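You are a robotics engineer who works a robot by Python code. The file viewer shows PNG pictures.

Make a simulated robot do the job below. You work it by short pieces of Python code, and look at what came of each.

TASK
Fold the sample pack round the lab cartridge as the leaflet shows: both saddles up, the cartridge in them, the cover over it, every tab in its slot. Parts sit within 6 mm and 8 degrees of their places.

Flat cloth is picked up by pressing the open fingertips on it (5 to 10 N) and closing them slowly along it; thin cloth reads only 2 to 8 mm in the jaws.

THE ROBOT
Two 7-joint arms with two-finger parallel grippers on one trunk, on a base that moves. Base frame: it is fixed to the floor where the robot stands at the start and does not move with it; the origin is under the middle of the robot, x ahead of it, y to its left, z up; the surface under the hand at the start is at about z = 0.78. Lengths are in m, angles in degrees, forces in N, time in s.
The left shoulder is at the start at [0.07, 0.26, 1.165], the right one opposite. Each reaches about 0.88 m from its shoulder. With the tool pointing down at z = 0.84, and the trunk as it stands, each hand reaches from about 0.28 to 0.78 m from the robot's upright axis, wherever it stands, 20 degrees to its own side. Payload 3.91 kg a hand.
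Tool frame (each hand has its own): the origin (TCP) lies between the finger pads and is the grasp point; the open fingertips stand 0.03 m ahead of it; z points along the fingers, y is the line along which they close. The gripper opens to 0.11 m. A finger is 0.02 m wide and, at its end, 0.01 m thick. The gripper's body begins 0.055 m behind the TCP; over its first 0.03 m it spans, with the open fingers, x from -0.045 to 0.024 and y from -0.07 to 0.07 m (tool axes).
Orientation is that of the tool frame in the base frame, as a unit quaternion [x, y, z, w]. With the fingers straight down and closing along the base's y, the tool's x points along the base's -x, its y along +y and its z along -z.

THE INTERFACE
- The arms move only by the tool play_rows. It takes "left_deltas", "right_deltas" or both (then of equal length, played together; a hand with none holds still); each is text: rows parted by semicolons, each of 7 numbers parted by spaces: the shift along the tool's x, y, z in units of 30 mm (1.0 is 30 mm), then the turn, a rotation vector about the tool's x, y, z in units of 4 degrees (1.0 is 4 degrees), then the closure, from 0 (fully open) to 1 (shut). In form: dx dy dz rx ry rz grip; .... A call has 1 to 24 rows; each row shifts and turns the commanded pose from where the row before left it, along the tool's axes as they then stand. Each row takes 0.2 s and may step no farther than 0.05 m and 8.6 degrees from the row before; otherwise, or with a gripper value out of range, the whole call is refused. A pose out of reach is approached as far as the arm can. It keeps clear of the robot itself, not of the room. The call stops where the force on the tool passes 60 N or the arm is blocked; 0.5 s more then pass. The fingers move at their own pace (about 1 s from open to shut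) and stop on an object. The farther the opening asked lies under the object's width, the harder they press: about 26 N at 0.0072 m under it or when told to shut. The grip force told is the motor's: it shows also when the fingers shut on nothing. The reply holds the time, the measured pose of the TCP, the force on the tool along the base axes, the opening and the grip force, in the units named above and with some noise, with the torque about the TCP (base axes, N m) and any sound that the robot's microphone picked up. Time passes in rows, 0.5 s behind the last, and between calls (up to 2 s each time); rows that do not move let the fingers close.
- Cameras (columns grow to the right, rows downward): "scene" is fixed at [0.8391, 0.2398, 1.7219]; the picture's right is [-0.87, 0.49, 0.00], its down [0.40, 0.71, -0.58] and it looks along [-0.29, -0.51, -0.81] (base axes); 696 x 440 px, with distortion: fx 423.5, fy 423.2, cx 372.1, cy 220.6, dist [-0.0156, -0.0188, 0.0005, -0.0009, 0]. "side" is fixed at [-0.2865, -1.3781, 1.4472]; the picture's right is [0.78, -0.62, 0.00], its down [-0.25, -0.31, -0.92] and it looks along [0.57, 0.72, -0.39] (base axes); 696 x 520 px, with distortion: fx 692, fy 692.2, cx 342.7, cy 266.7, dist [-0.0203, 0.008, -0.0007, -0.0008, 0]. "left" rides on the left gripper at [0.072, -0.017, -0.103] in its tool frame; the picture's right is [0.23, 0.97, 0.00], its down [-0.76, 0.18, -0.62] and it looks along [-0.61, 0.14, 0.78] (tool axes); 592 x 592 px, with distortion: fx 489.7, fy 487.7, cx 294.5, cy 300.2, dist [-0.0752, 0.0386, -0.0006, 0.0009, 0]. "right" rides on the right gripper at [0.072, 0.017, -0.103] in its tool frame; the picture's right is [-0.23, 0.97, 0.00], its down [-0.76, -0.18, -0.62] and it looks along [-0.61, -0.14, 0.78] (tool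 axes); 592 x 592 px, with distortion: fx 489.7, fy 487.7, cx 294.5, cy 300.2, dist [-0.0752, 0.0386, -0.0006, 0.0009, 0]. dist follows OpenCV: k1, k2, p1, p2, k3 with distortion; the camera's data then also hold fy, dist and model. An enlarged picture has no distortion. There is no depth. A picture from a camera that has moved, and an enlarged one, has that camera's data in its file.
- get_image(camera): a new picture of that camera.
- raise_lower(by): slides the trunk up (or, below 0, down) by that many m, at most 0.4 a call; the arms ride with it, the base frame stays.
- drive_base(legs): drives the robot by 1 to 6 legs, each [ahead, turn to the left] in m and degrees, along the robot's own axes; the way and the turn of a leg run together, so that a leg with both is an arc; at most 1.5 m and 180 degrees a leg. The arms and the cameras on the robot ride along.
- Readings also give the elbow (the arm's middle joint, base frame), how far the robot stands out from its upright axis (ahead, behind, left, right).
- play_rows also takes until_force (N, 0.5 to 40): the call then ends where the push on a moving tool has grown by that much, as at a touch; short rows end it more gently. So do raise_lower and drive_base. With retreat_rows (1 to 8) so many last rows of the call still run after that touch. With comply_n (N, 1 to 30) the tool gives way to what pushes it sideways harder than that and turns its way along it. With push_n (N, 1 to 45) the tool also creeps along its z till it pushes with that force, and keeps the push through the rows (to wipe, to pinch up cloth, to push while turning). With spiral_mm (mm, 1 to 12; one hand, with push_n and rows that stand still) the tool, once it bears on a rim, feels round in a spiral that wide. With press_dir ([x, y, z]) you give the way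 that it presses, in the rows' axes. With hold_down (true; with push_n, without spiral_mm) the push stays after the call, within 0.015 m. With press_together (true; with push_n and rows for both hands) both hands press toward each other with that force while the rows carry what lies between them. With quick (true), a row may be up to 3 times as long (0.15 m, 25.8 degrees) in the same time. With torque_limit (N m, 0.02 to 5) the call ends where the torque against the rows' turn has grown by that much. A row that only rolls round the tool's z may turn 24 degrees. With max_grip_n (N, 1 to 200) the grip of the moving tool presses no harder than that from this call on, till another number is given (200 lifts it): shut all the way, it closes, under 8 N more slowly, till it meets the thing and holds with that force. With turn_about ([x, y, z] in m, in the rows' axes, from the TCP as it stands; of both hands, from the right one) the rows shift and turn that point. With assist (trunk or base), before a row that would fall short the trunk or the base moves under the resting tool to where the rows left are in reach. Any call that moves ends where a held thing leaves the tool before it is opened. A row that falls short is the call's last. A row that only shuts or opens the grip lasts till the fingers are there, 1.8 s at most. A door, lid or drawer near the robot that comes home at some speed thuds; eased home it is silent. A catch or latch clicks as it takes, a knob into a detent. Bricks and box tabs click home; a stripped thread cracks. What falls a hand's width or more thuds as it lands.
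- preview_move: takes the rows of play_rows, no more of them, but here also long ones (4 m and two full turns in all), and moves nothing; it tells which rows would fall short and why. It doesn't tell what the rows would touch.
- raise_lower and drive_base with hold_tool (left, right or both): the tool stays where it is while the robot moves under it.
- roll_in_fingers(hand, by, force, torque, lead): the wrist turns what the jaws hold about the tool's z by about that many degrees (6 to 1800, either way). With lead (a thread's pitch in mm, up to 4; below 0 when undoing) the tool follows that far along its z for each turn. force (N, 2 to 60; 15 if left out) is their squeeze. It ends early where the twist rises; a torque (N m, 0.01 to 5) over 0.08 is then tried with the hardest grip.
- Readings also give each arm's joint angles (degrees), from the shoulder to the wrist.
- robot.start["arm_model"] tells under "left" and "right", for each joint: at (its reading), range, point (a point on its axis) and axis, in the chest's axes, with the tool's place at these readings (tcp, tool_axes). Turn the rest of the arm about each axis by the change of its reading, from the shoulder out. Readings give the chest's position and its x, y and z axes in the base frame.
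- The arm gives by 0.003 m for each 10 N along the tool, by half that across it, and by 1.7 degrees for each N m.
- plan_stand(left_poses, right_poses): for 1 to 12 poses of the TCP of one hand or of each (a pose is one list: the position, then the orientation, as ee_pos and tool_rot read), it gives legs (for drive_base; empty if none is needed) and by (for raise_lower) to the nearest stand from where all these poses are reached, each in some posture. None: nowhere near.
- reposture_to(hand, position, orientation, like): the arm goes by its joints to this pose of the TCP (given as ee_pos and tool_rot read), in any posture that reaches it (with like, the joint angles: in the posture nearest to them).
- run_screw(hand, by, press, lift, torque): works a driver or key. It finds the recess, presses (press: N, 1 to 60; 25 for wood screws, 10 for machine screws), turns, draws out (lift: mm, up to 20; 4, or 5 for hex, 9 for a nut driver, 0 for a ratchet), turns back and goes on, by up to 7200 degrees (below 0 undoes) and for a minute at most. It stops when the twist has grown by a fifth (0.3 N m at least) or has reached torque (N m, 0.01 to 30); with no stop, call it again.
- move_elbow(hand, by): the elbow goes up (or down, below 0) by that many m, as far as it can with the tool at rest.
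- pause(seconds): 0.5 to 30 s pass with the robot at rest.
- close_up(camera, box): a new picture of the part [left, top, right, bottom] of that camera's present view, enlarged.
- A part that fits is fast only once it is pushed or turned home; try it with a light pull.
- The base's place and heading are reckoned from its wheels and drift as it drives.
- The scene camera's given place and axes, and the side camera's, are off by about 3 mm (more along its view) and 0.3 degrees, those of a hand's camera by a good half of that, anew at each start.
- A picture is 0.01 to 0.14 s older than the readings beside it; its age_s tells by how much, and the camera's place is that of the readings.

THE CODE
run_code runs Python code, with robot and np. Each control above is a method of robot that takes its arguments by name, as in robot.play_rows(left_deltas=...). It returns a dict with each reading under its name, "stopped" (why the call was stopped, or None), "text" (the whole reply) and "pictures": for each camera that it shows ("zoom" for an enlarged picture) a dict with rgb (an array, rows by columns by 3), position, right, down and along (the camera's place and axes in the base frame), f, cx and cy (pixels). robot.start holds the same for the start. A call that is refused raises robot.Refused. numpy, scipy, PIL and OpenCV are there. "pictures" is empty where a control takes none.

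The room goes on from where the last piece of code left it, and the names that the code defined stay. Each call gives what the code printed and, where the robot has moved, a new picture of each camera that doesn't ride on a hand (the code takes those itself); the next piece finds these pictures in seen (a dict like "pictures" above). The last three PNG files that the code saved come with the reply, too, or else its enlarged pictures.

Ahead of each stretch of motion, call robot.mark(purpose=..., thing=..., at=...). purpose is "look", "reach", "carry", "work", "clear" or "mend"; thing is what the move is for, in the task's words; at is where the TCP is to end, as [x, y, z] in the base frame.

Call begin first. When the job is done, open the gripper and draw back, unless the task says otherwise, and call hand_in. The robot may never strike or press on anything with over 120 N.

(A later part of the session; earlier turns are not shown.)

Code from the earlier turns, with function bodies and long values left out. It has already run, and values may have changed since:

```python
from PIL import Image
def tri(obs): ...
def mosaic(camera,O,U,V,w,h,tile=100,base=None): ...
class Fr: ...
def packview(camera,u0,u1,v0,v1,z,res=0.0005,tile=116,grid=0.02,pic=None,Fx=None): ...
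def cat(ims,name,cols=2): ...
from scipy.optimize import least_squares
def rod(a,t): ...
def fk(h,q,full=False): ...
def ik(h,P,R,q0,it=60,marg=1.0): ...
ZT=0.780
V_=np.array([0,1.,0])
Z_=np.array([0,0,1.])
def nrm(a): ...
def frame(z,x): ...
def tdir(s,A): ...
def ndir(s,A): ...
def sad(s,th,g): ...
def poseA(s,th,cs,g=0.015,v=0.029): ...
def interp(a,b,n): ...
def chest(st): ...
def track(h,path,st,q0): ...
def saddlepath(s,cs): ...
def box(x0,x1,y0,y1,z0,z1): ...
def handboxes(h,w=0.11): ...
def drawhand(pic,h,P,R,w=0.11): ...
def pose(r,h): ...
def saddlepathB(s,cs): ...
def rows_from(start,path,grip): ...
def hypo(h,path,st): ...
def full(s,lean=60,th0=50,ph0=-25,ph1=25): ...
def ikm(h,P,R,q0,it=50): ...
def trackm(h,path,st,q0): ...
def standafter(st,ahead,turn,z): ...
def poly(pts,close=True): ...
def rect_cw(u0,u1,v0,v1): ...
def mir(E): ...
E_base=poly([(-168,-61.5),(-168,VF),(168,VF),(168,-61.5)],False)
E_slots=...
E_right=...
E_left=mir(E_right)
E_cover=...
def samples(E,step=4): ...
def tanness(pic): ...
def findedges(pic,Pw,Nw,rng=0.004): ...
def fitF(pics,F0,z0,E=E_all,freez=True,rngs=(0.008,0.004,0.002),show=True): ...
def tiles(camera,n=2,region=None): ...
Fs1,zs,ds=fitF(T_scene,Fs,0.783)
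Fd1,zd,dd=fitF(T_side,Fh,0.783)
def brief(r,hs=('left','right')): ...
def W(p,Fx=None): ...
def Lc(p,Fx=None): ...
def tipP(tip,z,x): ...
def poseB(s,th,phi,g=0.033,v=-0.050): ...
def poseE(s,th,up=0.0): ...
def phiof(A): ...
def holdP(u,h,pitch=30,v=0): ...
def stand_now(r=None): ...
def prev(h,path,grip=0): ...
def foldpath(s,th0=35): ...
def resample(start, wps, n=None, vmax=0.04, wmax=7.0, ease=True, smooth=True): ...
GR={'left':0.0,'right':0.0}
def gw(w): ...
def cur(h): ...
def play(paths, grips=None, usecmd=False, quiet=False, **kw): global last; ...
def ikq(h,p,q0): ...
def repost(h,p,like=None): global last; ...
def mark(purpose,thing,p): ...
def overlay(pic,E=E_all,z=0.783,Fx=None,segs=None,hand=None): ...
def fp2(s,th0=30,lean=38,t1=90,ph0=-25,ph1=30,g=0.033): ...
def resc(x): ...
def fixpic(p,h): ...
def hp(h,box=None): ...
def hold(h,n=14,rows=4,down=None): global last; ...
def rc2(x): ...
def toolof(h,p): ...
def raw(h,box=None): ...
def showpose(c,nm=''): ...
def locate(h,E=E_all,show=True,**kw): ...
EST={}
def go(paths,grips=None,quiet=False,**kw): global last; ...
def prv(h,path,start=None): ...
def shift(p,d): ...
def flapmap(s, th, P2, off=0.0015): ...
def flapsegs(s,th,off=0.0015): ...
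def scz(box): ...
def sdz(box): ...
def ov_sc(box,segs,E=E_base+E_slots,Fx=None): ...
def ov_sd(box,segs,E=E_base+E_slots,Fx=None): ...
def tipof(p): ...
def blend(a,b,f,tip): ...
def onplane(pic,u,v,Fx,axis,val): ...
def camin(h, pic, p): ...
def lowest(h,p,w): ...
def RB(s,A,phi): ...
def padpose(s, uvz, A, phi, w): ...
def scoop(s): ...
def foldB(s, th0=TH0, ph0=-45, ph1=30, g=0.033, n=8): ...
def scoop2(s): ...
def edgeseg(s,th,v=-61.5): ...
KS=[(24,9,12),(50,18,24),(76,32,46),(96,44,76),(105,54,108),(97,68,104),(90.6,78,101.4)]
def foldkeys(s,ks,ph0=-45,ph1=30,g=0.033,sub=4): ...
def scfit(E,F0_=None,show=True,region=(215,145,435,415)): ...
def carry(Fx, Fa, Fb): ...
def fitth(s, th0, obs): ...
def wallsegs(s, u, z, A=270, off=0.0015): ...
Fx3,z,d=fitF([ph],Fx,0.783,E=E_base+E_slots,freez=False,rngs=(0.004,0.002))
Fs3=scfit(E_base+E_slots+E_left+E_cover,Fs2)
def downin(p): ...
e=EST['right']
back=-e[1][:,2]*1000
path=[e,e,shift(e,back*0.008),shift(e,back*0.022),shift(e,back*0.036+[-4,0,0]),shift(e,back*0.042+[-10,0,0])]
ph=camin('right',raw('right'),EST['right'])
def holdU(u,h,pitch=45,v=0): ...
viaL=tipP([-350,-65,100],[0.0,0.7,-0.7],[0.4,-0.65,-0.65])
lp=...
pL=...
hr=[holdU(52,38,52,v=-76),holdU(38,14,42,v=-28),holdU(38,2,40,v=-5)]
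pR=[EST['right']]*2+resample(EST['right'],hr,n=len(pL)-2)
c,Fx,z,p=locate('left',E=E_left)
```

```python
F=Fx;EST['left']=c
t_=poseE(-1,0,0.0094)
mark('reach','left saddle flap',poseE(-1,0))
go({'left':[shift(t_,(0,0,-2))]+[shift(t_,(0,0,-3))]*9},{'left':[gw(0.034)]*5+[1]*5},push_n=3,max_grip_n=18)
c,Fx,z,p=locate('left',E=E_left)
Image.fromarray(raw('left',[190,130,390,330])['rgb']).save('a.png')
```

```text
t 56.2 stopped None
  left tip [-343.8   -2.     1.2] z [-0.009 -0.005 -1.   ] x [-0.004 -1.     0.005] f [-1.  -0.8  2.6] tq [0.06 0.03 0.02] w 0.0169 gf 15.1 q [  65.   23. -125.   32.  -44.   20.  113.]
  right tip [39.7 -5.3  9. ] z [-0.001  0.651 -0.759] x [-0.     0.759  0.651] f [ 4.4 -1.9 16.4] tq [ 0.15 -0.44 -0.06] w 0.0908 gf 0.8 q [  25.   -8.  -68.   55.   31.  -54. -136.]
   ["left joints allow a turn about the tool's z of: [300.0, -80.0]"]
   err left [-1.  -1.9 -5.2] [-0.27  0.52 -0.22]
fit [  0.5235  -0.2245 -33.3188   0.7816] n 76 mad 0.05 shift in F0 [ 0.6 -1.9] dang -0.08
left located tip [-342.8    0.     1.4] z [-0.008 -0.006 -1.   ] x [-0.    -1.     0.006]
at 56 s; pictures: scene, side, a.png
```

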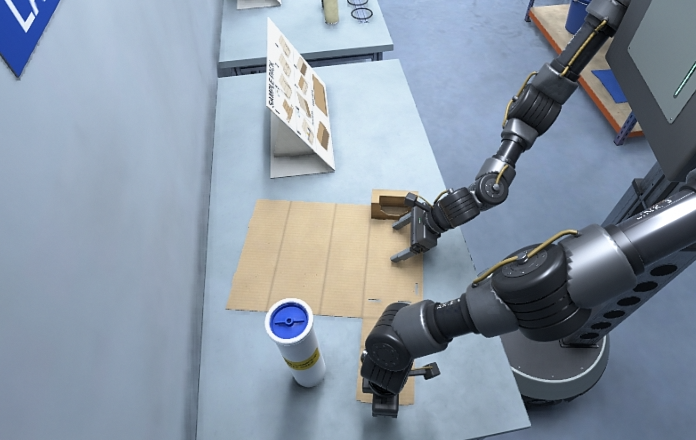

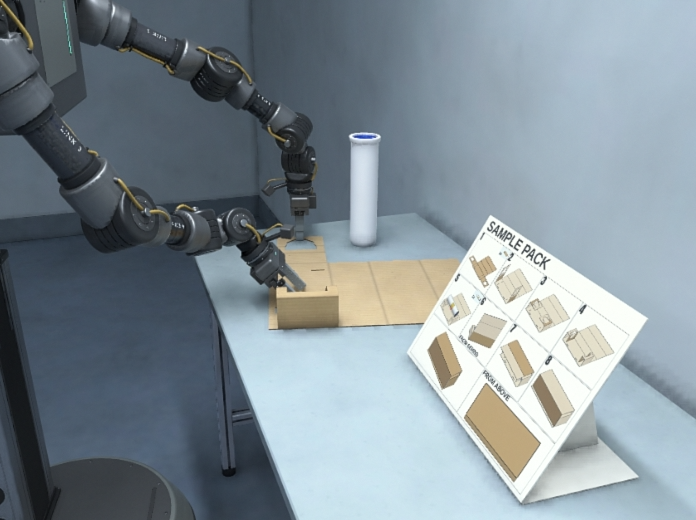

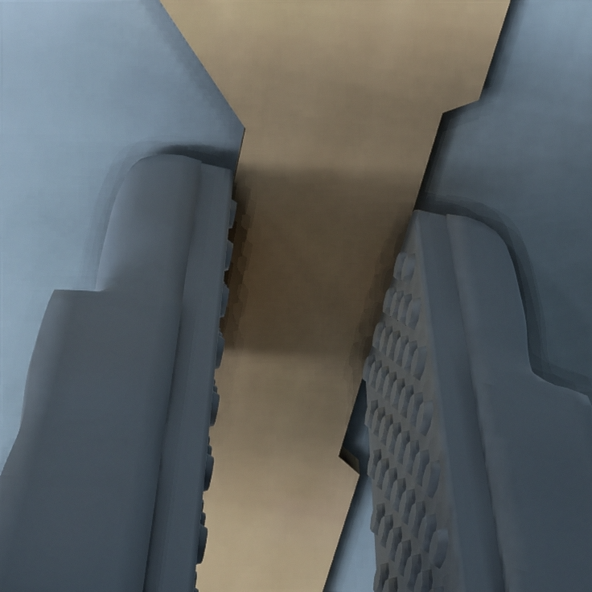

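```python
F=Fr([0.5243,-0.2247],-33.25)
EST['left']=poseE(-1,0)
a=poseE(-1,40);b=poseB(-1,(30,0,0),-30,v=-0.09);t0_=tipof(a);n_=ndir(-1,40)
lift=[poseE(-1,x) for x in (1.5,4.5,9,14,19,24,29,33.5,37,39,40)]
rel=[a,a,blend(a,b,0.01,t0_+0.003*n_),blend(a,b,0.05,t0_+0.009*n_-0.003*V_),blend(a,b,0.10,t0_+0.013*n_-0.014*V_)]
sL=scoop(-1)
tr=resample(rel[-1],[viaL,sL[0],sL[1]],wmax=7.2)
ok=prv('left',lift[1::2]+rel[1:]+[viaL]+sL[:2]+scoop2(-1)[1::2]+foldkeys(-1,KS,sub=1))
if ok:
    mark('work','left saddle flap',lift[-1])
    r=go({'left':lift+rel},{'left':[1]*len(lift)+[gw(0.04)]})
    print(len(tr))
    if not r['stopped'] and prv('left',tr):
        mark('reach','left saddle flap',sL[3])
        go({'left':tr},{'left':gw(0.036)})
    ph=camin('left',raw('left'),EST['left'])
    cat([overlay(ph,E=E_base+E_slots,segs=flapsegs(-1,(9.8,0,0))),ov_sc([330,290,470,430],flapsegs(-1,(9.8,0,0)),Fx=Fs3)],'a.png')
```

```text
left every row is in reach
t 57.8 stopped stopped in row 6 (left hand): the held thing left the tool; the commanded pose is now the measured one
  left tip [-340.6   -1.7   43.3] z [-0.248 -0.002 -0.969] x [ 0.    -1.     0.002] f [-0.4  0.2 -0.1] tq [ 0.01  0.01 -0.01] w 0.0001 gf 2.5 q [  72.   24. -124.   49.  -55.   -0.  122.]
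  right tip [38.9 -3.9  9. ] z [-0.001  0.651 -0.759] x [-0.     0.759  0.651] f [ 4.2  0.4 17.7] tq [ 0.2  -0.53 -0.12] w 0.0907 gf 1.3 q [  25.   -8.  -68.   55.   31.  -54. -136.]
   ["left joints allow a turn about the tool's z of: [310.0, -340.0]", 'stopped in row 6 (left hand): the held thing left the tool; the commanded pose is now the measured one']
   err left [-54.3  14.8 -75.7] [ -6.34 -16.64  -2.61]
17
at 58 s; pictures: scene, side, a.png
```

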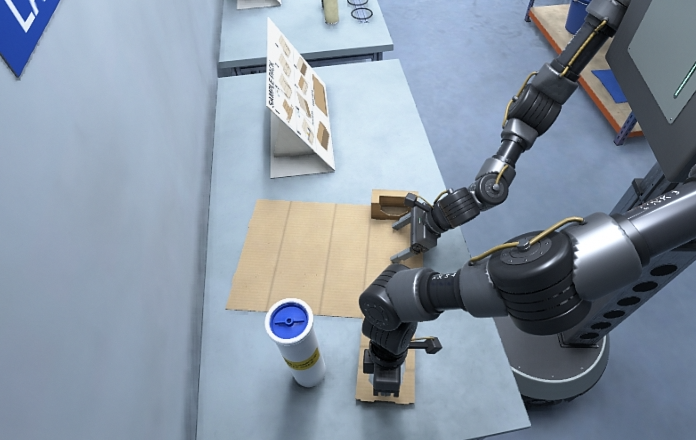

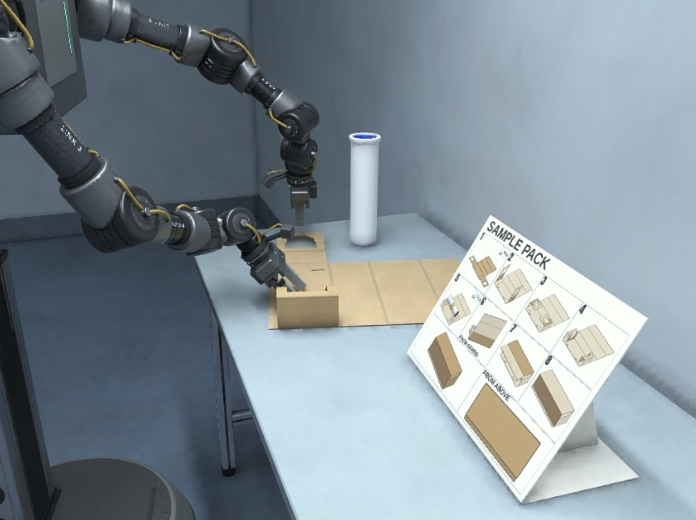

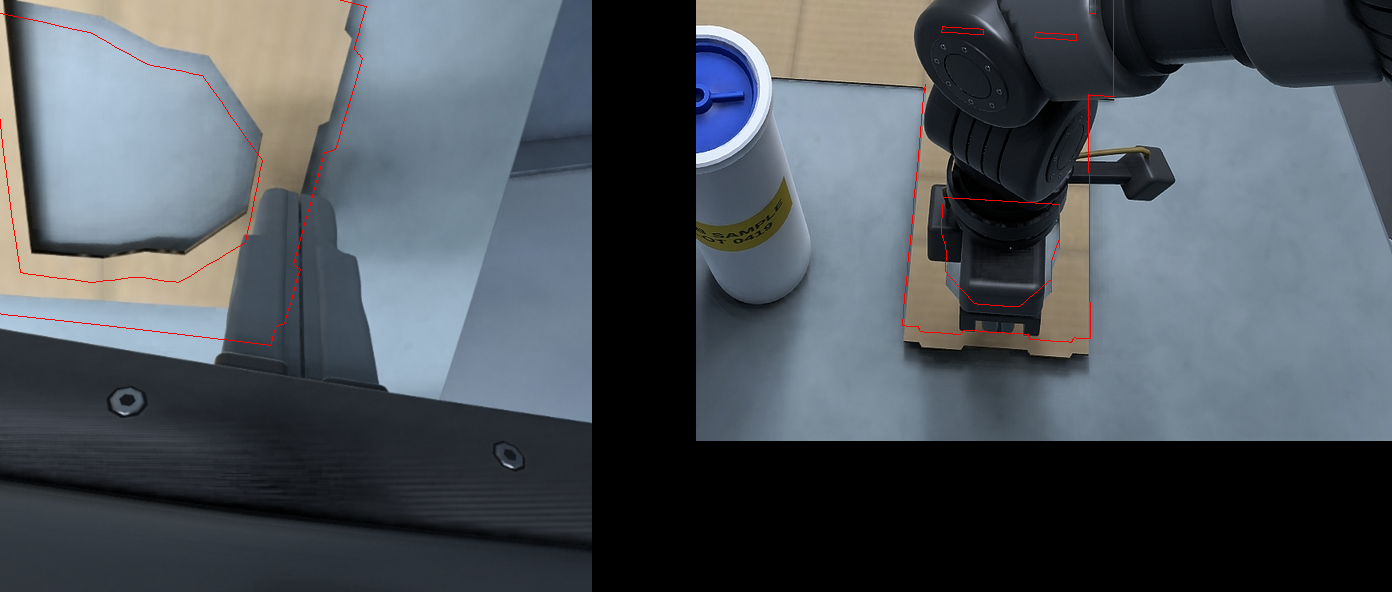

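```python
def fit3d(pics,fn,x0,rngs=(0.008,0.004,0.002),prior=None,show=True):
    # fn(x)-> world points, outward in-plane normals
    x=np.array(x0,float)
    for rng in rngs:
        Pw,Nw=fn(x);O=[]
        for pic in pics:
            for i,tt in findedges(pic,Pw,Nw,rng): O.append((i,pic['position'],nrm(Pw[i]+tt*Nw[i]-pic['position']),nrm(np.cross(np.cross(Pw[i]-pic['position'],Nw[i]),Pw[i]-pic['position']))))
        I=np.array([o[0] for o in O]);C=np.array([o[1] for o in O]);D=np.array([o[2] for o in O])
        def res(y):
            P,N,T=fn(y,True);P=P[I];T=T[I];m=np.cross(D,T);m/=np.linalg.norm(m,axis=1)[:,None]
            r=((P-C)*m).sum(1)*1000
            return r if prior is None else np.r_[r,(y-x0)/np.array(prior)*0.3]
        r=least_squares(res,x,loss='cauchy',f_scale=rng*100);x=r.x
    if show: print('fit3d',x.round(2),'n',len(I),'mad %.2f'%np.median(np.abs(res(x))))
    return x
P2r,N2r=samples(E_right)
def flapfn(s,Fx,off=0.0015,dz=0):
    def fn(x,tang=False):
        th=x[3:6];d=np.array(x[:3])/1000+dz*Z_
        P=flapmap(s,th,P2r,off);N=(flapmap(s,th,P2r+N2r*1e-4,off)-P)/1e-4
        T=(flapmap(s,th,P2r+N2r[:,::-1]*[1,-1]*1e-4,off)-P)/1e-4
        return (Fx.w(P+d),N@Fx.R.T,T@Fx.R.T) if tang else (Fx.w(P+d),N@Fx.R.T)
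    return fn
ph=camin('left',raw('left'),EST['left'])
x=fit3d([ph],flapfn(-1,F),[0,0,0,3,0,0],rngs=(0.012,0.006,0.003,0.002),prior=[2,2,1,5,1,1])
xs=fit3d([sdz([265,220,345,280])],flapfn(-1,carry(Fd1,Fs1,Fs3),dz=zd-0.783),[0,0,0,3,0,0],prior=[1,1,0.3,5,1,1])
cat([overlay(ph,E=[],segs=[(a+x[:3]/1000,b+x[:3]/1000) for a,b in flapsegs(-1,x[3:])]),ov_sd([265,200,345,280],flapsegs(-1,xs[3:]),Fx=carry(Fd1,Fs1,Fs3))],'a.png')
print(((flapmap(-1,x[3:],[[0.3426,0]],0)[0]-ZT*Z_)*1000+x[:3]).round(1))
```

```text
fit3d [-0.89 -1.71 -0.2   3.5   0.3   0.12] n 89 mad 0.05
fit3d [-1.21 -0.55 -0.14  3.87 -0.01 -0.36] n 115 mad 0.10
[-343.1   -1.7   12.6]
at 58 s; pictures: a.png
```

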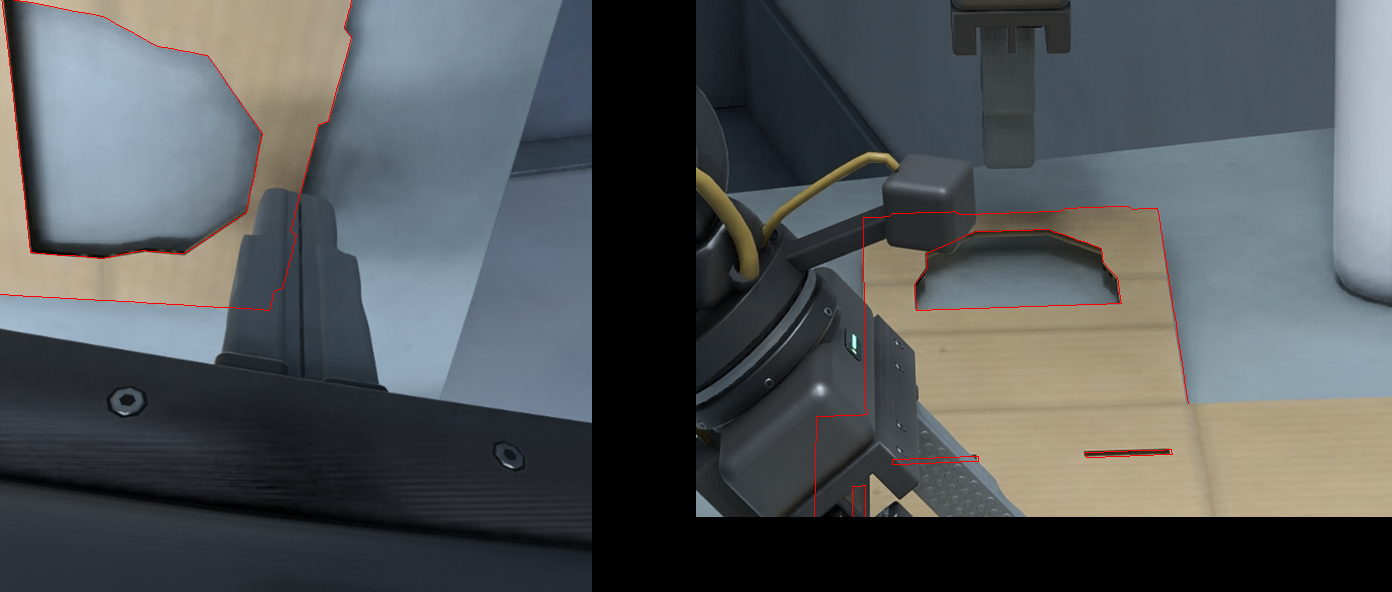

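```python
EST['left']=shift(EST['left'],-x[:3])
D=-0.007
g0=poseE(-1,3.7,D)
mark('mend','left saddle flap',g0)
path=[EST['left']]+resample(EST['left'],[poseE(-1,4.5,0.012),g0],n=6)
go({'left':path+[g0]*3},{'left':[gw(0.032)]*7+[1]*3},max_grip_n=18)
ph=camin('left',raw('left'),EST['left'])
x=fit3d([ph],flapfn(-1,F),[0,0,0,3.7,0,0],prior=[2,2,1,1,1,1])
Image.fromarray(raw('left',[190,130,390,330])['rgb']).save('a.png')
```

```text
t 61.7 stopped None
  left tip [-345.5   -2.3    4.4] z [-0.065  0.001 -0.998] x [ 0.004 -1.    -0.002] f [-3.6  1.1 -0.3] tq [ 0.02  0.1  -0.05] w 0.0171 gf 15.0 q [  66.   24. -122.   36.  -47.   13.  113.]
  right tip [38.9 -3.9  9. ] z [-0.001  0.651 -0.759] x [-0.     0.759  0.651] f [ 3.5 -1.8 18.1] tq [ 0.15 -0.43  0.01] w 0.0907 gf 0.8 q [  25.   -8.  -68.   55.   31.  -54. -136.]
   ["left joints allow a turn about the tool's z of: [300.0, -330.0]"]
   err left [-2.7 -2.4  0.1] [0.09 0.03 0.22]
fit3d [-0.46  1.69 -5.23  3.62  0.03  2.85] n 61 mad 0.11
at 62 s; pictures: scene, side, a.png
```

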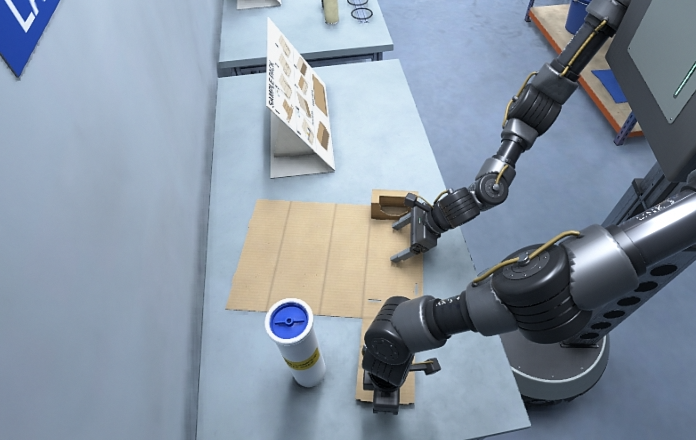

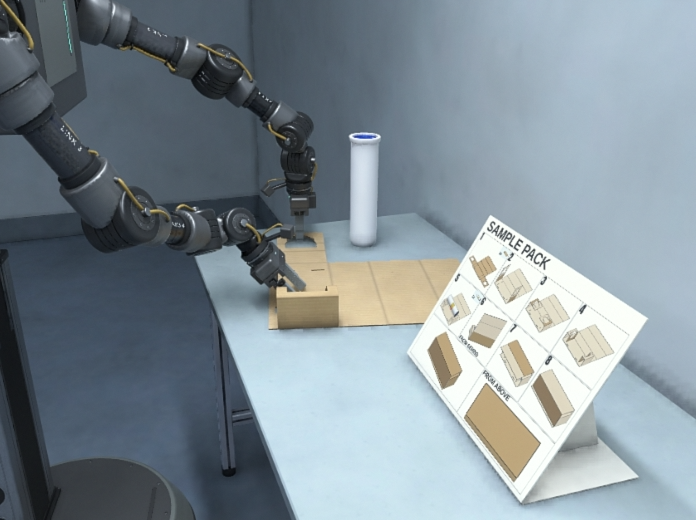

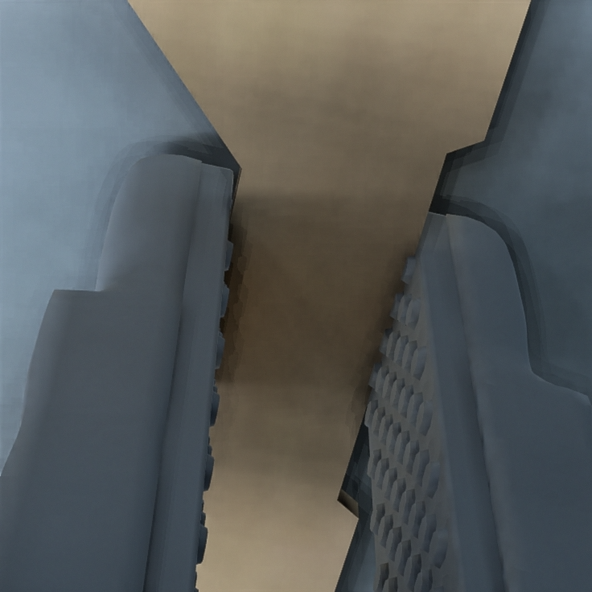

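```python
def poseE2(th): return shift(poseE(-1,th,D),tdir(-1,th)*0.5)
a=poseE2(40);b=poseB(-1,(30,0,0),-30,v=-0.09);t0_=tipof(a);n_=ndir(-1,40)
lift=[poseE2(x) for x in (5,8,12,16.5,21,25.5,30,34,37,39,40)]
rel=[a,a,blend(a,b,0.01,t0_+0.004*n_),blend(a,b,0.04,t0_+0.011*n_-0.002*V_),blend(a,b,0.09,t0_+0.017*n_-0.012*V_)]
tr=resample(rel[-1],[viaL,sL[0],sL[1]],wmax=7.2)
ok=prv('left',lift[1::2]+rel[1:]+[viaL]+sL[:2]+scoop2(-1)[1::2]+foldkeys(-1,KS,sub=1))
if ok:
    mark('work','left saddle flap',lift[-1])
    r=go({'left':lift+rel},{'left':[1]*len(lift)+[gw(0.04)]})
    print(len(tr))
    if not r['stopped']:
        xs=fit3d([sdz([265,210,345,280])],flapfn(-1,carry(Fd1,Fs1,Fs3),dz=zd-0.783),[0,0,0,9.8,0,0],prior=[1,1,0.3,5,1,1])
    cat([raw('left'),ov_sd([265,200,345,280],flapsegs(-1,xs[3:]),Fx=carry(Fd1,Fs1,Fs3))],'a.png')
```

```text
left every row is in reach
t 66.2 stopped None
  left tip [-297.1  -12.8  120.3] z [-0.533  0.072 -0.843] x [ 0.025 -0.995 -0.1  ] f [-0.4  0.1 -0.4] tq [-0.   -0.01  0.  ] w 0.0398 gf 0.0 q [  78.   20. -120.   69.  -77.  -23.  148.]
  right tip [37.4 -3.8  8.9] z [-0.005  0.652 -0.758] x [0.002 0.758 0.652] f [ 1.   0.5 17.3] tq [ 0.2  -0.44 -0.03] w 0.0907 gf 0.8 q [  25.   -8.  -68.   55.   31.  -54. -136.]
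   ["left joints allow a turn about the tool's z of: [330.0, -30.0]"]
   err left [-0.3 -0.8 -0.3] [-0.16  0.21 -0.05]
17
fit3d [-3.03  0.39 -0.09 36.    0.78 -0.36] n 101 mad 0.15
at 66 s; pictures: scene, side, a.png
```

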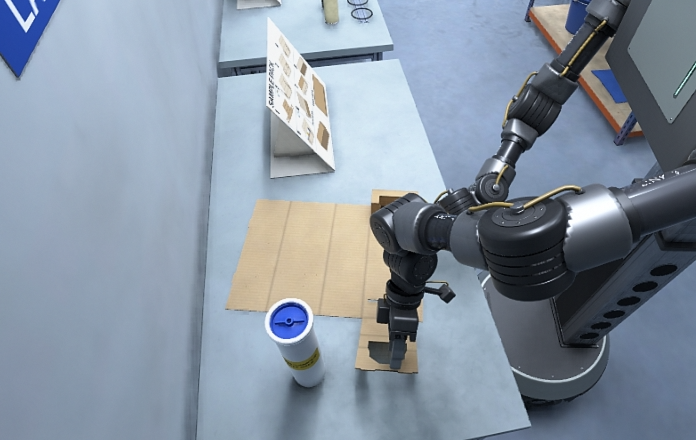

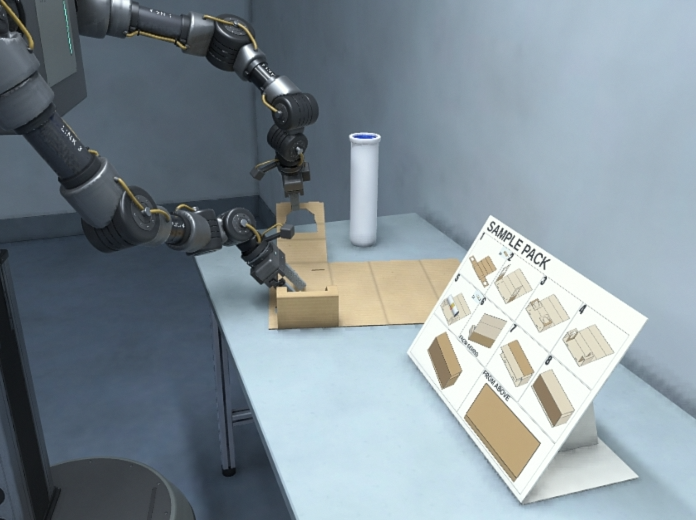

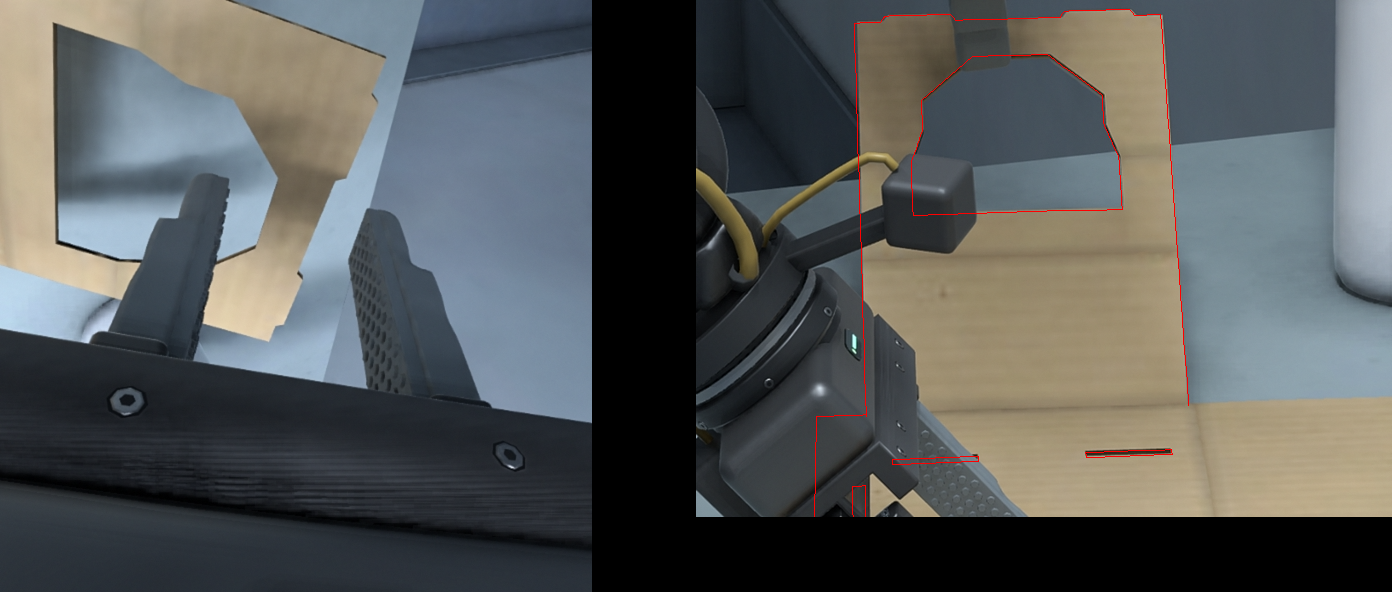

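```python
def handpts(h,w):
    out=[]
    for b in handboxes(h,w):
        o=b[0];e=[b[4]-b[0],b[2]-b[0],b[1]-b[0]];n=[max(2,int(np.linalg.norm(x)/0.004)+1) for x in e]
        G=np.stack(np.meshgrid(*[np.linspace(0,1,k) for k in n],indexing='ij'),-1).reshape(-1,3)
        G=G[((G==0)|(G==1)).any(1)];out.append(o+G@np.array(e))
    return np.vstack(out)
def drect(X,o,a,b):
    la,lb=np.linalg.norm(a),np.linalg.norm(b);s=np.clip((X-o)@a/la**2,0,1);t=np.clip((X-o)@b/lb**2,0,1)
    return np.linalg.norm(X-(o+s[:,None]*a+t[:,None]*b),axis=1)-0.0015
def flaprects(s,th):
    c=flapmap(s,th,[[u,-0.0615] for u in (0.168,0.2375,0.2835,0.3546)],0)
    return [(c[i],c[i+1]-c[i],0.123*V_) for i in range(3)]
def clear(h,path,w,rects):
    H=handpts(h,w);return [round(min(drect(P+H@R.T,*r).min() for r in rects)*1000) for P,R in path]
ph=camin('left',raw('left'),EST['left'])
x=fit3d([ph],flapfn(-1,F),[0,0,0,36,0.5,0],prior=[2,2,1,1,1,1])
THL=(36,1,0)
gL=poseB(-1,THL,-35);preL=shift(gL,-gL[1][:,2]*48)
viaL2=tipP([-305,-78,128],[-0.05,0.6,-0.8],[0.35,-0.75,-0.56])
tr=resample(EST['left'],[viaL2,preL],wmax=7.2)
print(len(tr),clear('left',tr,0.036,flaprects(-1,THL)),np.min([lowest('left',p,0.036) for p in tr+[gL]],0))
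KSL=[THL,(56,14,20),(76,32,46),(92,48,76),(97,66,104),(90.6,78,101.4)]
prv('left',tr[1::2]+[gL]+foldkeys(-1,KSL,ph0=-35,sub=2))
```

```text
fit3d [-0.8   1.17  0.52 35.96  0.17 -0.2 ] n 110 mad 0.08
16 [15, 13, 10, 8, 7, 10, 15, 19, 19, 16, 14, 14, 16, 19, 20, 21] [ 51  65 115  88  93  89  59  63  96 104]
left every row is in reach
at 66 s; pictures: scene, side
```

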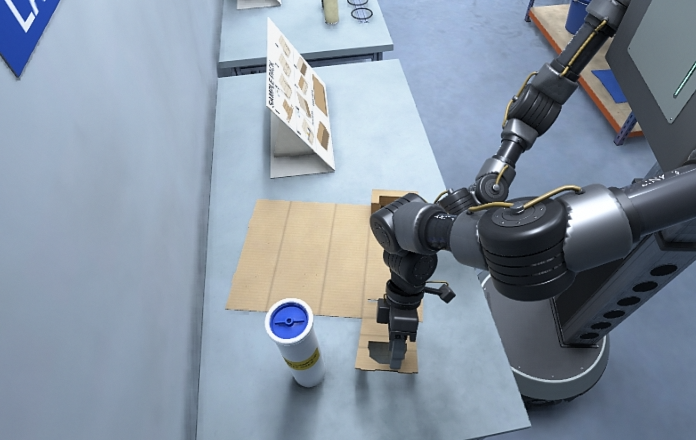

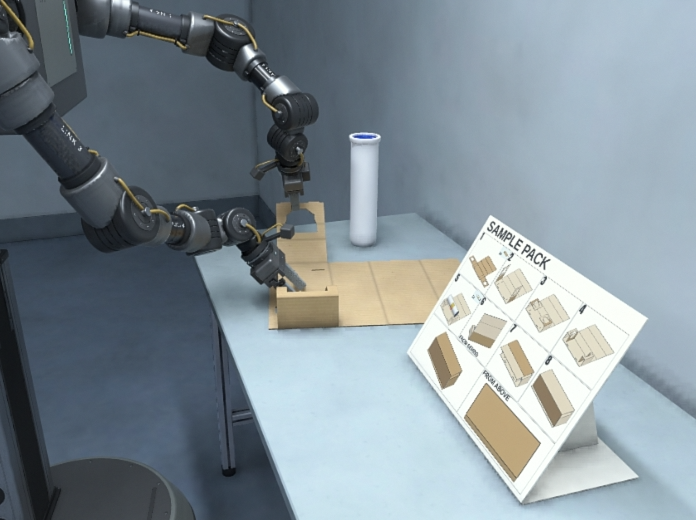

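```python
EST['left']=shift(EST['left'],-x[:3])
viaL2=tipP([-302,-78,138],[-0.05,0.6,-0.8],[0.35,-0.75,-0.56])
tr=resample(EST['left'],[viaL2,preL,gL],vmax=0.022,wmax=7.4)
print(len(tr),clear('left',tr,0.036,flaprects(-1,THL)))
if prv('left',tr):
    mark('reach','left saddle flap',gL)
    go({'left':tr},{'left':[gw(0.036)]*(len(tr)-2)+[gw(0.026),gw(0.018)]})
    ph=camin('left',raw('left'),EST['left'])
    cat([overlay(ph,E=E_base+E_slots,segs=flapsegs(-1,THL)),ov_sd([255,190,345,280],flapsegs(-1,THL),Fx=carry(Fd1,Fs1,Fs3))],'a.png')
```

```text
18 [15, 14, 13, 13, 13, 17, 22, 26, 23, 18, 14, 13, 15, 18, 17, 16, 16, 16]
left every row is in reach
t 70.3 stopped None
  left tip [-284.   -40.2   86.2] z [ 0.458  0.821 -0.34 ] x [ 0.656 -0.57  -0.494] f [-0.6  0.2  0.3] tq [ 0.01 -0.01  0.  ] w 0.018 gf 0.1 q [  40.   53. -114.   74.   47.    7.  132.]
  right tip [37.4 -3.9  8.9] z [-0.005  0.652 -0.758] x [0.002 0.758 0.652] f [ 1.2  0.3 16.5] tq [ 0.22 -0.46 -0.05] w 0.0907 gf 1.0 q [  25.   -8.  -68.   55.   31.  -54. -136.]
   ["left joints allow a turn about the tool's z of: [310.0, -50.0]"]
   err left [-1.2  1.5 -0.4] [ 0.25 -0.15  0.08]
at 70 s; pictures: scene, side, a.png
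```

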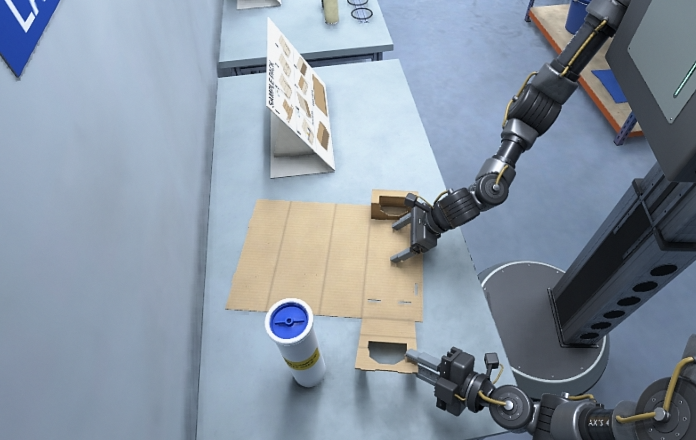

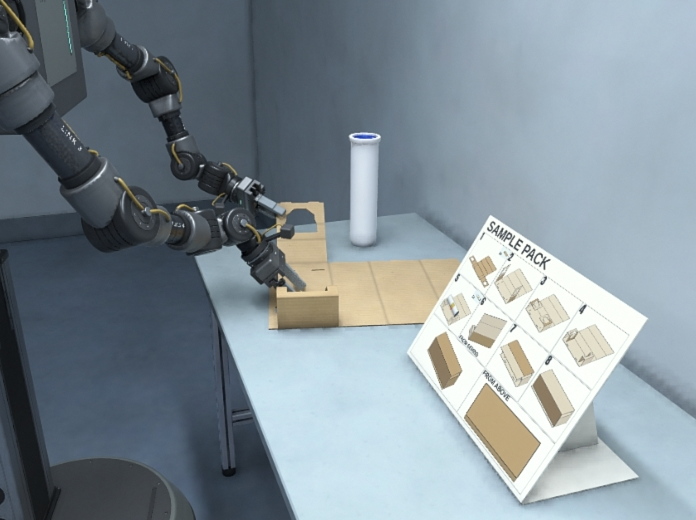

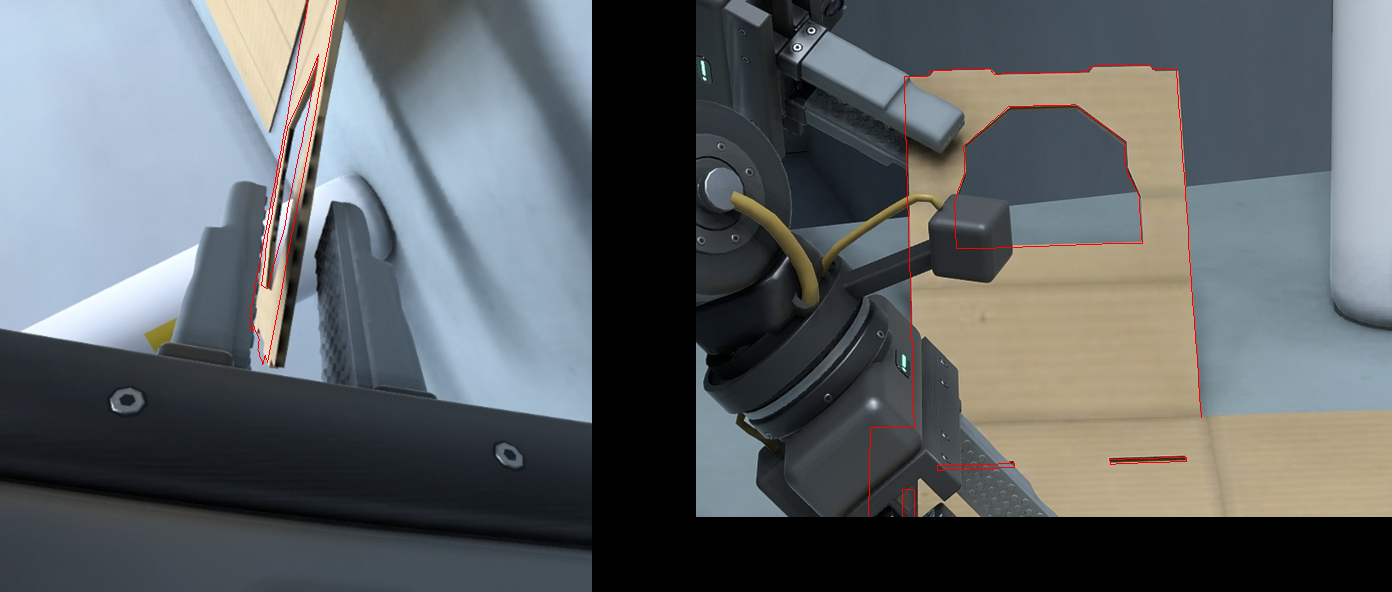

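```python
fkL=foldkeys(-1,KSL,ph0=-35)
pall=resample(EST['left'],fkL,vmax=0.013,wmax=7.3);print(len(pall))
mark('work','left saddle',fkL[-1])
if prv('left',fkL):
    r=go({'left':[EST['left']]*2+pall[:20]},{'left':1.0},max_grip_n=8)
    if not r['stopped'] and prv('left',pall[20:]):
        go({'left':pall[20:]})
ph=camin('left',raw('left'),EST['left'])
Fs4=scfit(E_base+E_slots+E_cover,Fs3)
cat([overlay(ph,E=E_base+E_slots,segs=flapsegs(-1,KSL[-1],-0.0015)),ph,ov_sd([265,225,345,285],flapsegs(-1,KSL[-1],-0.0015),Fx=carry(Fd1,Fs1,Fs4)),scz([340,260,460,340])],'a.png')
```

```text
36
left every row is in reach
t 75.8 stopped None
  left tip [-131.4  -37.8  116.9] z [-0.058  0.998 -0.009] x [-0.984 -0.059 -0.167] f [0.4 2.4 3. ] tq [0.04 0.06 0.14] w 0.0027 gf 7.1 q [ 14.  23. -81.  76.  73. -11. -43.]
  right tip [37.1 -3.9  8.8] z [-0.004  0.654 -0.756] x [0.001 0.756 0.654] f [ 1.1  0.6 18.7] tq [ 0.24 -0.48  0.02] w 0.0907 gf 0.6 q [  25.   -8.  -68.   54.   31.  -53. -136.]
   ["left joints allow a turn about the tool's z of: [130.0, -260.0]"]
   err left [-3.5  2.2  0.3] [0.13 0.15 0.36]
left every row is in reach
t 79.5 stopped None
  left tip [-124.1  -42.8   40.7] z [-0.004  0.867 -0.498] x [0.003 0.498 0.867] f [ 1.8 -2.2  2.2] tq [ 0.03  0.02 -0.05] w 0.0028 gf 8.0 q [  30.   30. -101.   86.   54.  -44. -125.]
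  right tip [37.1 -3.9  8.9] z [-0.004  0.654 -0.756] x [0.001 0.756 0.654] f [-0.3  1.  17.4] tq [ 0.25 -0.44 -0.09] w 0.0907 gf 0.9 q [  25.   -8.  -68.   54.   31.  -53. -136.]
   ["left joints allow a turn about the tool's z of: [80.0, -350.0]"]
   err left [-1.8 -1.5 -1.5] [0.16 0.28 0.1 ]
fit [  0.5213  -0.2211 -33.391    0.7816] n 280 mad 0.06 shift in F0 [-2.8 -0.7] dang -0.11
at 80 s; pictures: scene, side, a.png
```

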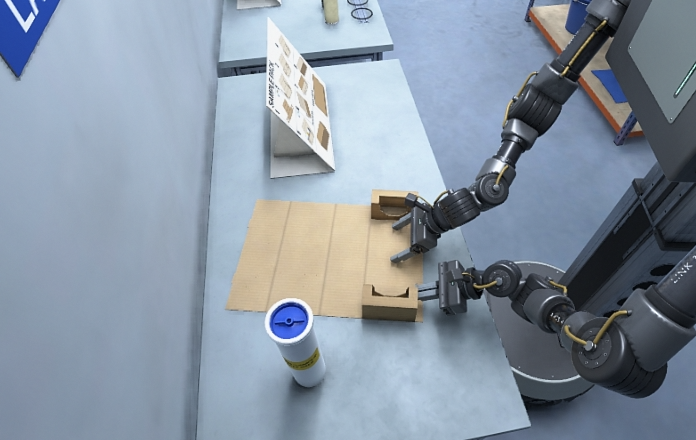

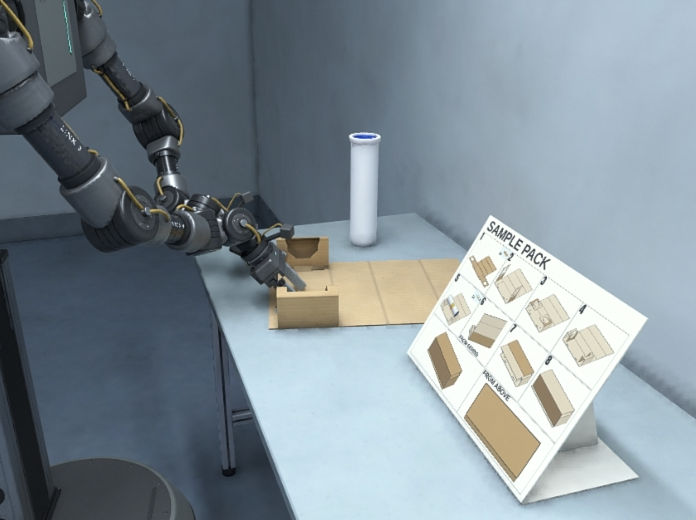

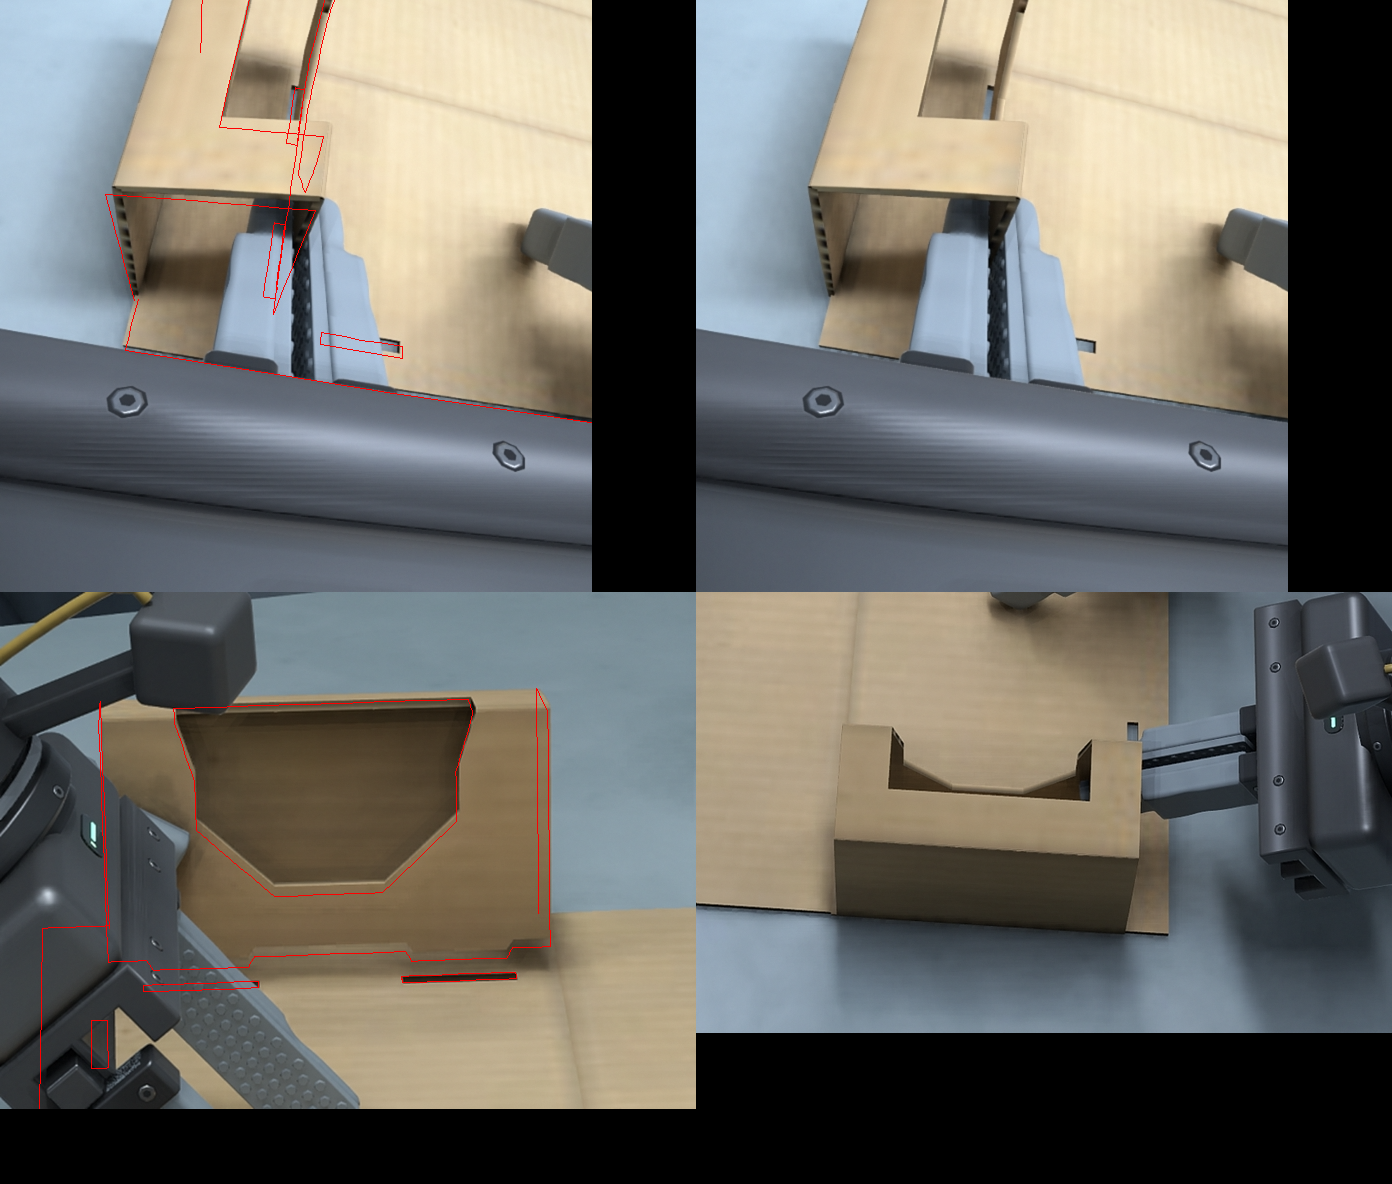

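```python
Fx,z,d=fitF([ph],F,0.783,E=E_base+E_slots,freez=False,rngs=(0.004,0.002));print((F.l(Fx.w([-0.122,0,0]))-[-0.122,0,0])*1000)
pz2=camin('left',raw('left',[245,20,365,140]),EST['left'])
pz=camin('left',raw('left',[100,60,420,380]),EST['left'])
cat([overlay(pz2,E=E_slots,Fx=Fx,segs=wallsegs(-1,121,11.5)),pz2,overlay(pz,E=E_base+E_slots,Fx=Fx),ov_sd([300,250,335,276],wallsegs(-1,121,11.5,off=-0.0015),Fx=carry(Fd1,Fs1,Fs4))],'a.png')
```

```text
fit [  0.5272  -0.2244 -33.0917   0.783 ] n 46 mad 0.06 shift in F0 [-1.8  2.2] dang 0.16
[-1.8326  1.8892  0.    ]
at 80 s; pictures: a.png
```

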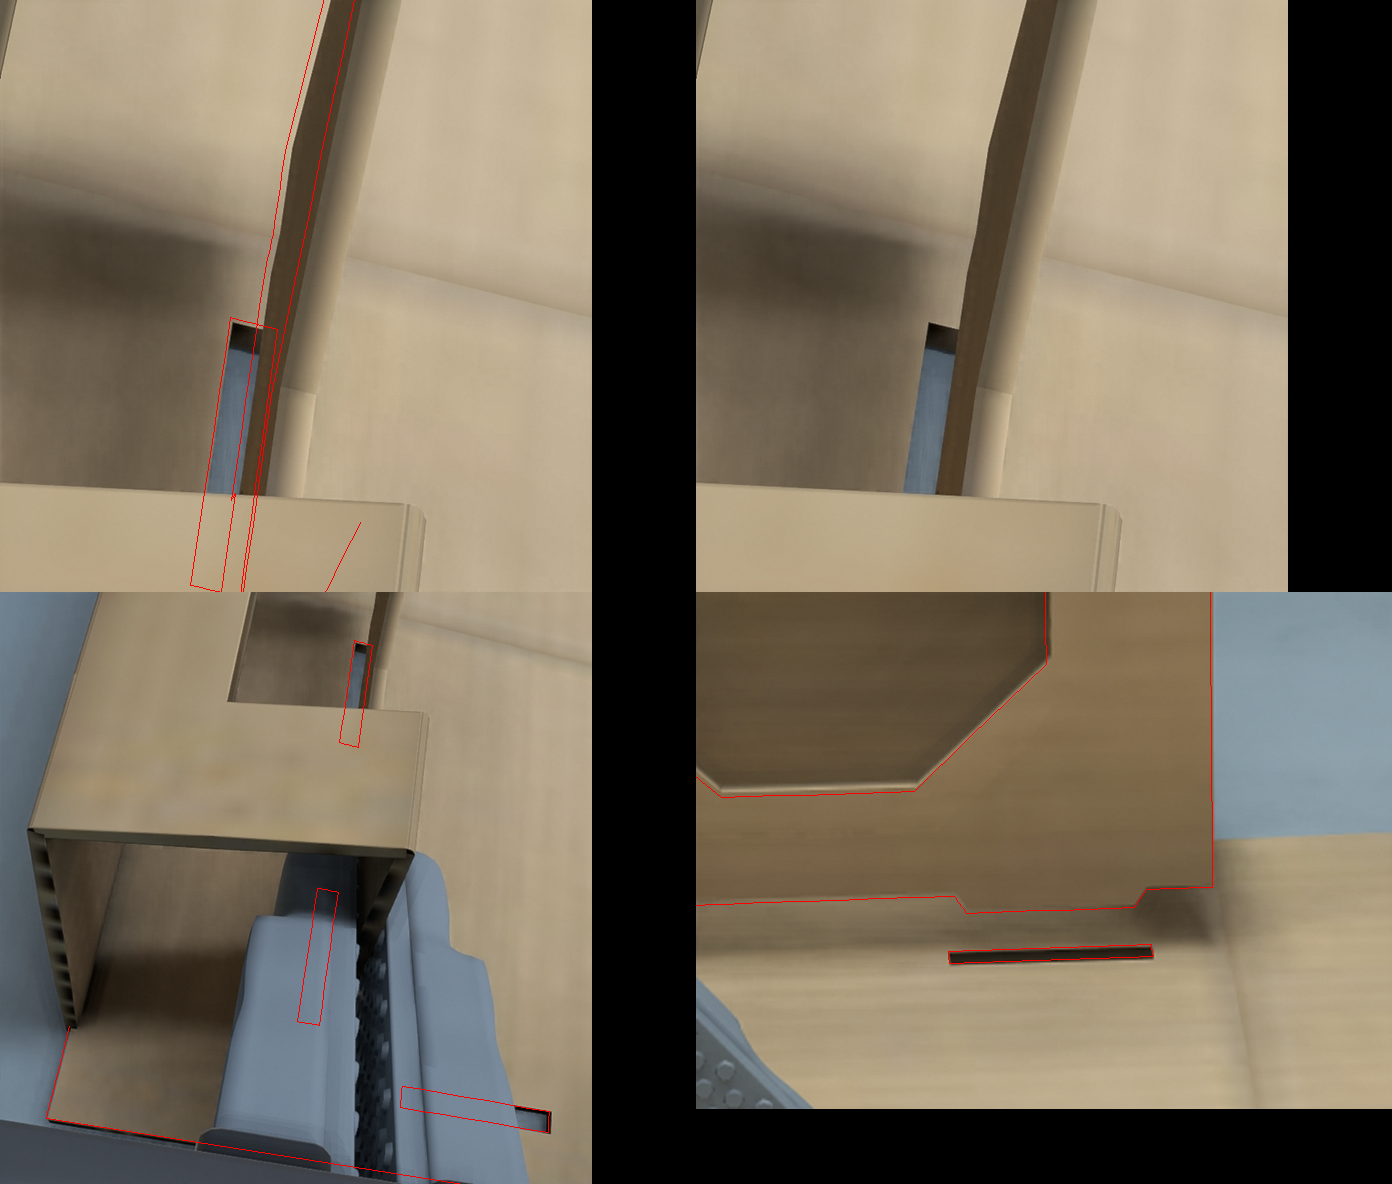

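```python
e=EST['left']
path=[shift(e,d) for d in [(-0.6,0,-2),(-1.3,0,-5),(-1.4,0,-7.3)]]
mark('work','left saddle tabs',shift(e,(-1.4,0,-12)))
go({'left':path})
ph=camin('left',raw('left'),EST['left'])
Fx2,z,d=fitF([ph],Fx,0.783,E=E_base+E_slots,freez=False,rngs=(0.004,0.002));print((Fx.l(Fx2.w([-0.122,0,0]))-[-0.122,0,0])*1000)
pz2=camin('left',raw('left',[245,20,365,140]),EST['left'])
cat([overlay(pz2,E=E_slots,Fx=Fx2,segs=wallsegs(-1,122,4.5)),pz2,ov_sd([300,250,335,276],wallsegs(-1,122,4.5,off=-0.0015),Fx=carry(Fd1,Fs1,Fs4))],'a.png')
```

```text
t 80.4 stopped None
  left tip [-125.3  -42.9   35.5] z [-0.007  0.867 -0.498] x [0.003 0.498 0.867] f [ 1.6 -3.1  1.9] tq [ 0.03  0.03 -0.02] w 0.0028 gf 7.3 q [  30.   30. -101.   84.   53.  -44. -124.]
  right tip [37.1 -3.9  8.9] z [-0.004  0.654 -0.756] x [0.001 0.756 0.654] f [ 0.6  1.  18. ] tq [ 0.23 -0.46 -0.03] w 0.0907 gf 0.9 q [  25.   -8.  -68.   54.   31.  -53. -136.]
   ["left joints allow a turn about the tool's z of: [80.0, -350.0]"]
   err left [-1.5 -1.6  0.6] [0.15 0.32 0.25]
fit [  0.5261  -0.225  -33.3055   0.783 ] n 39 mad 0.03 shift in F0 [ 1.1 -0.6] dang -0.21
[ 1.0861 -0.1005  0.    ]
at 81 s; pictures: scene, side, a.png
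```

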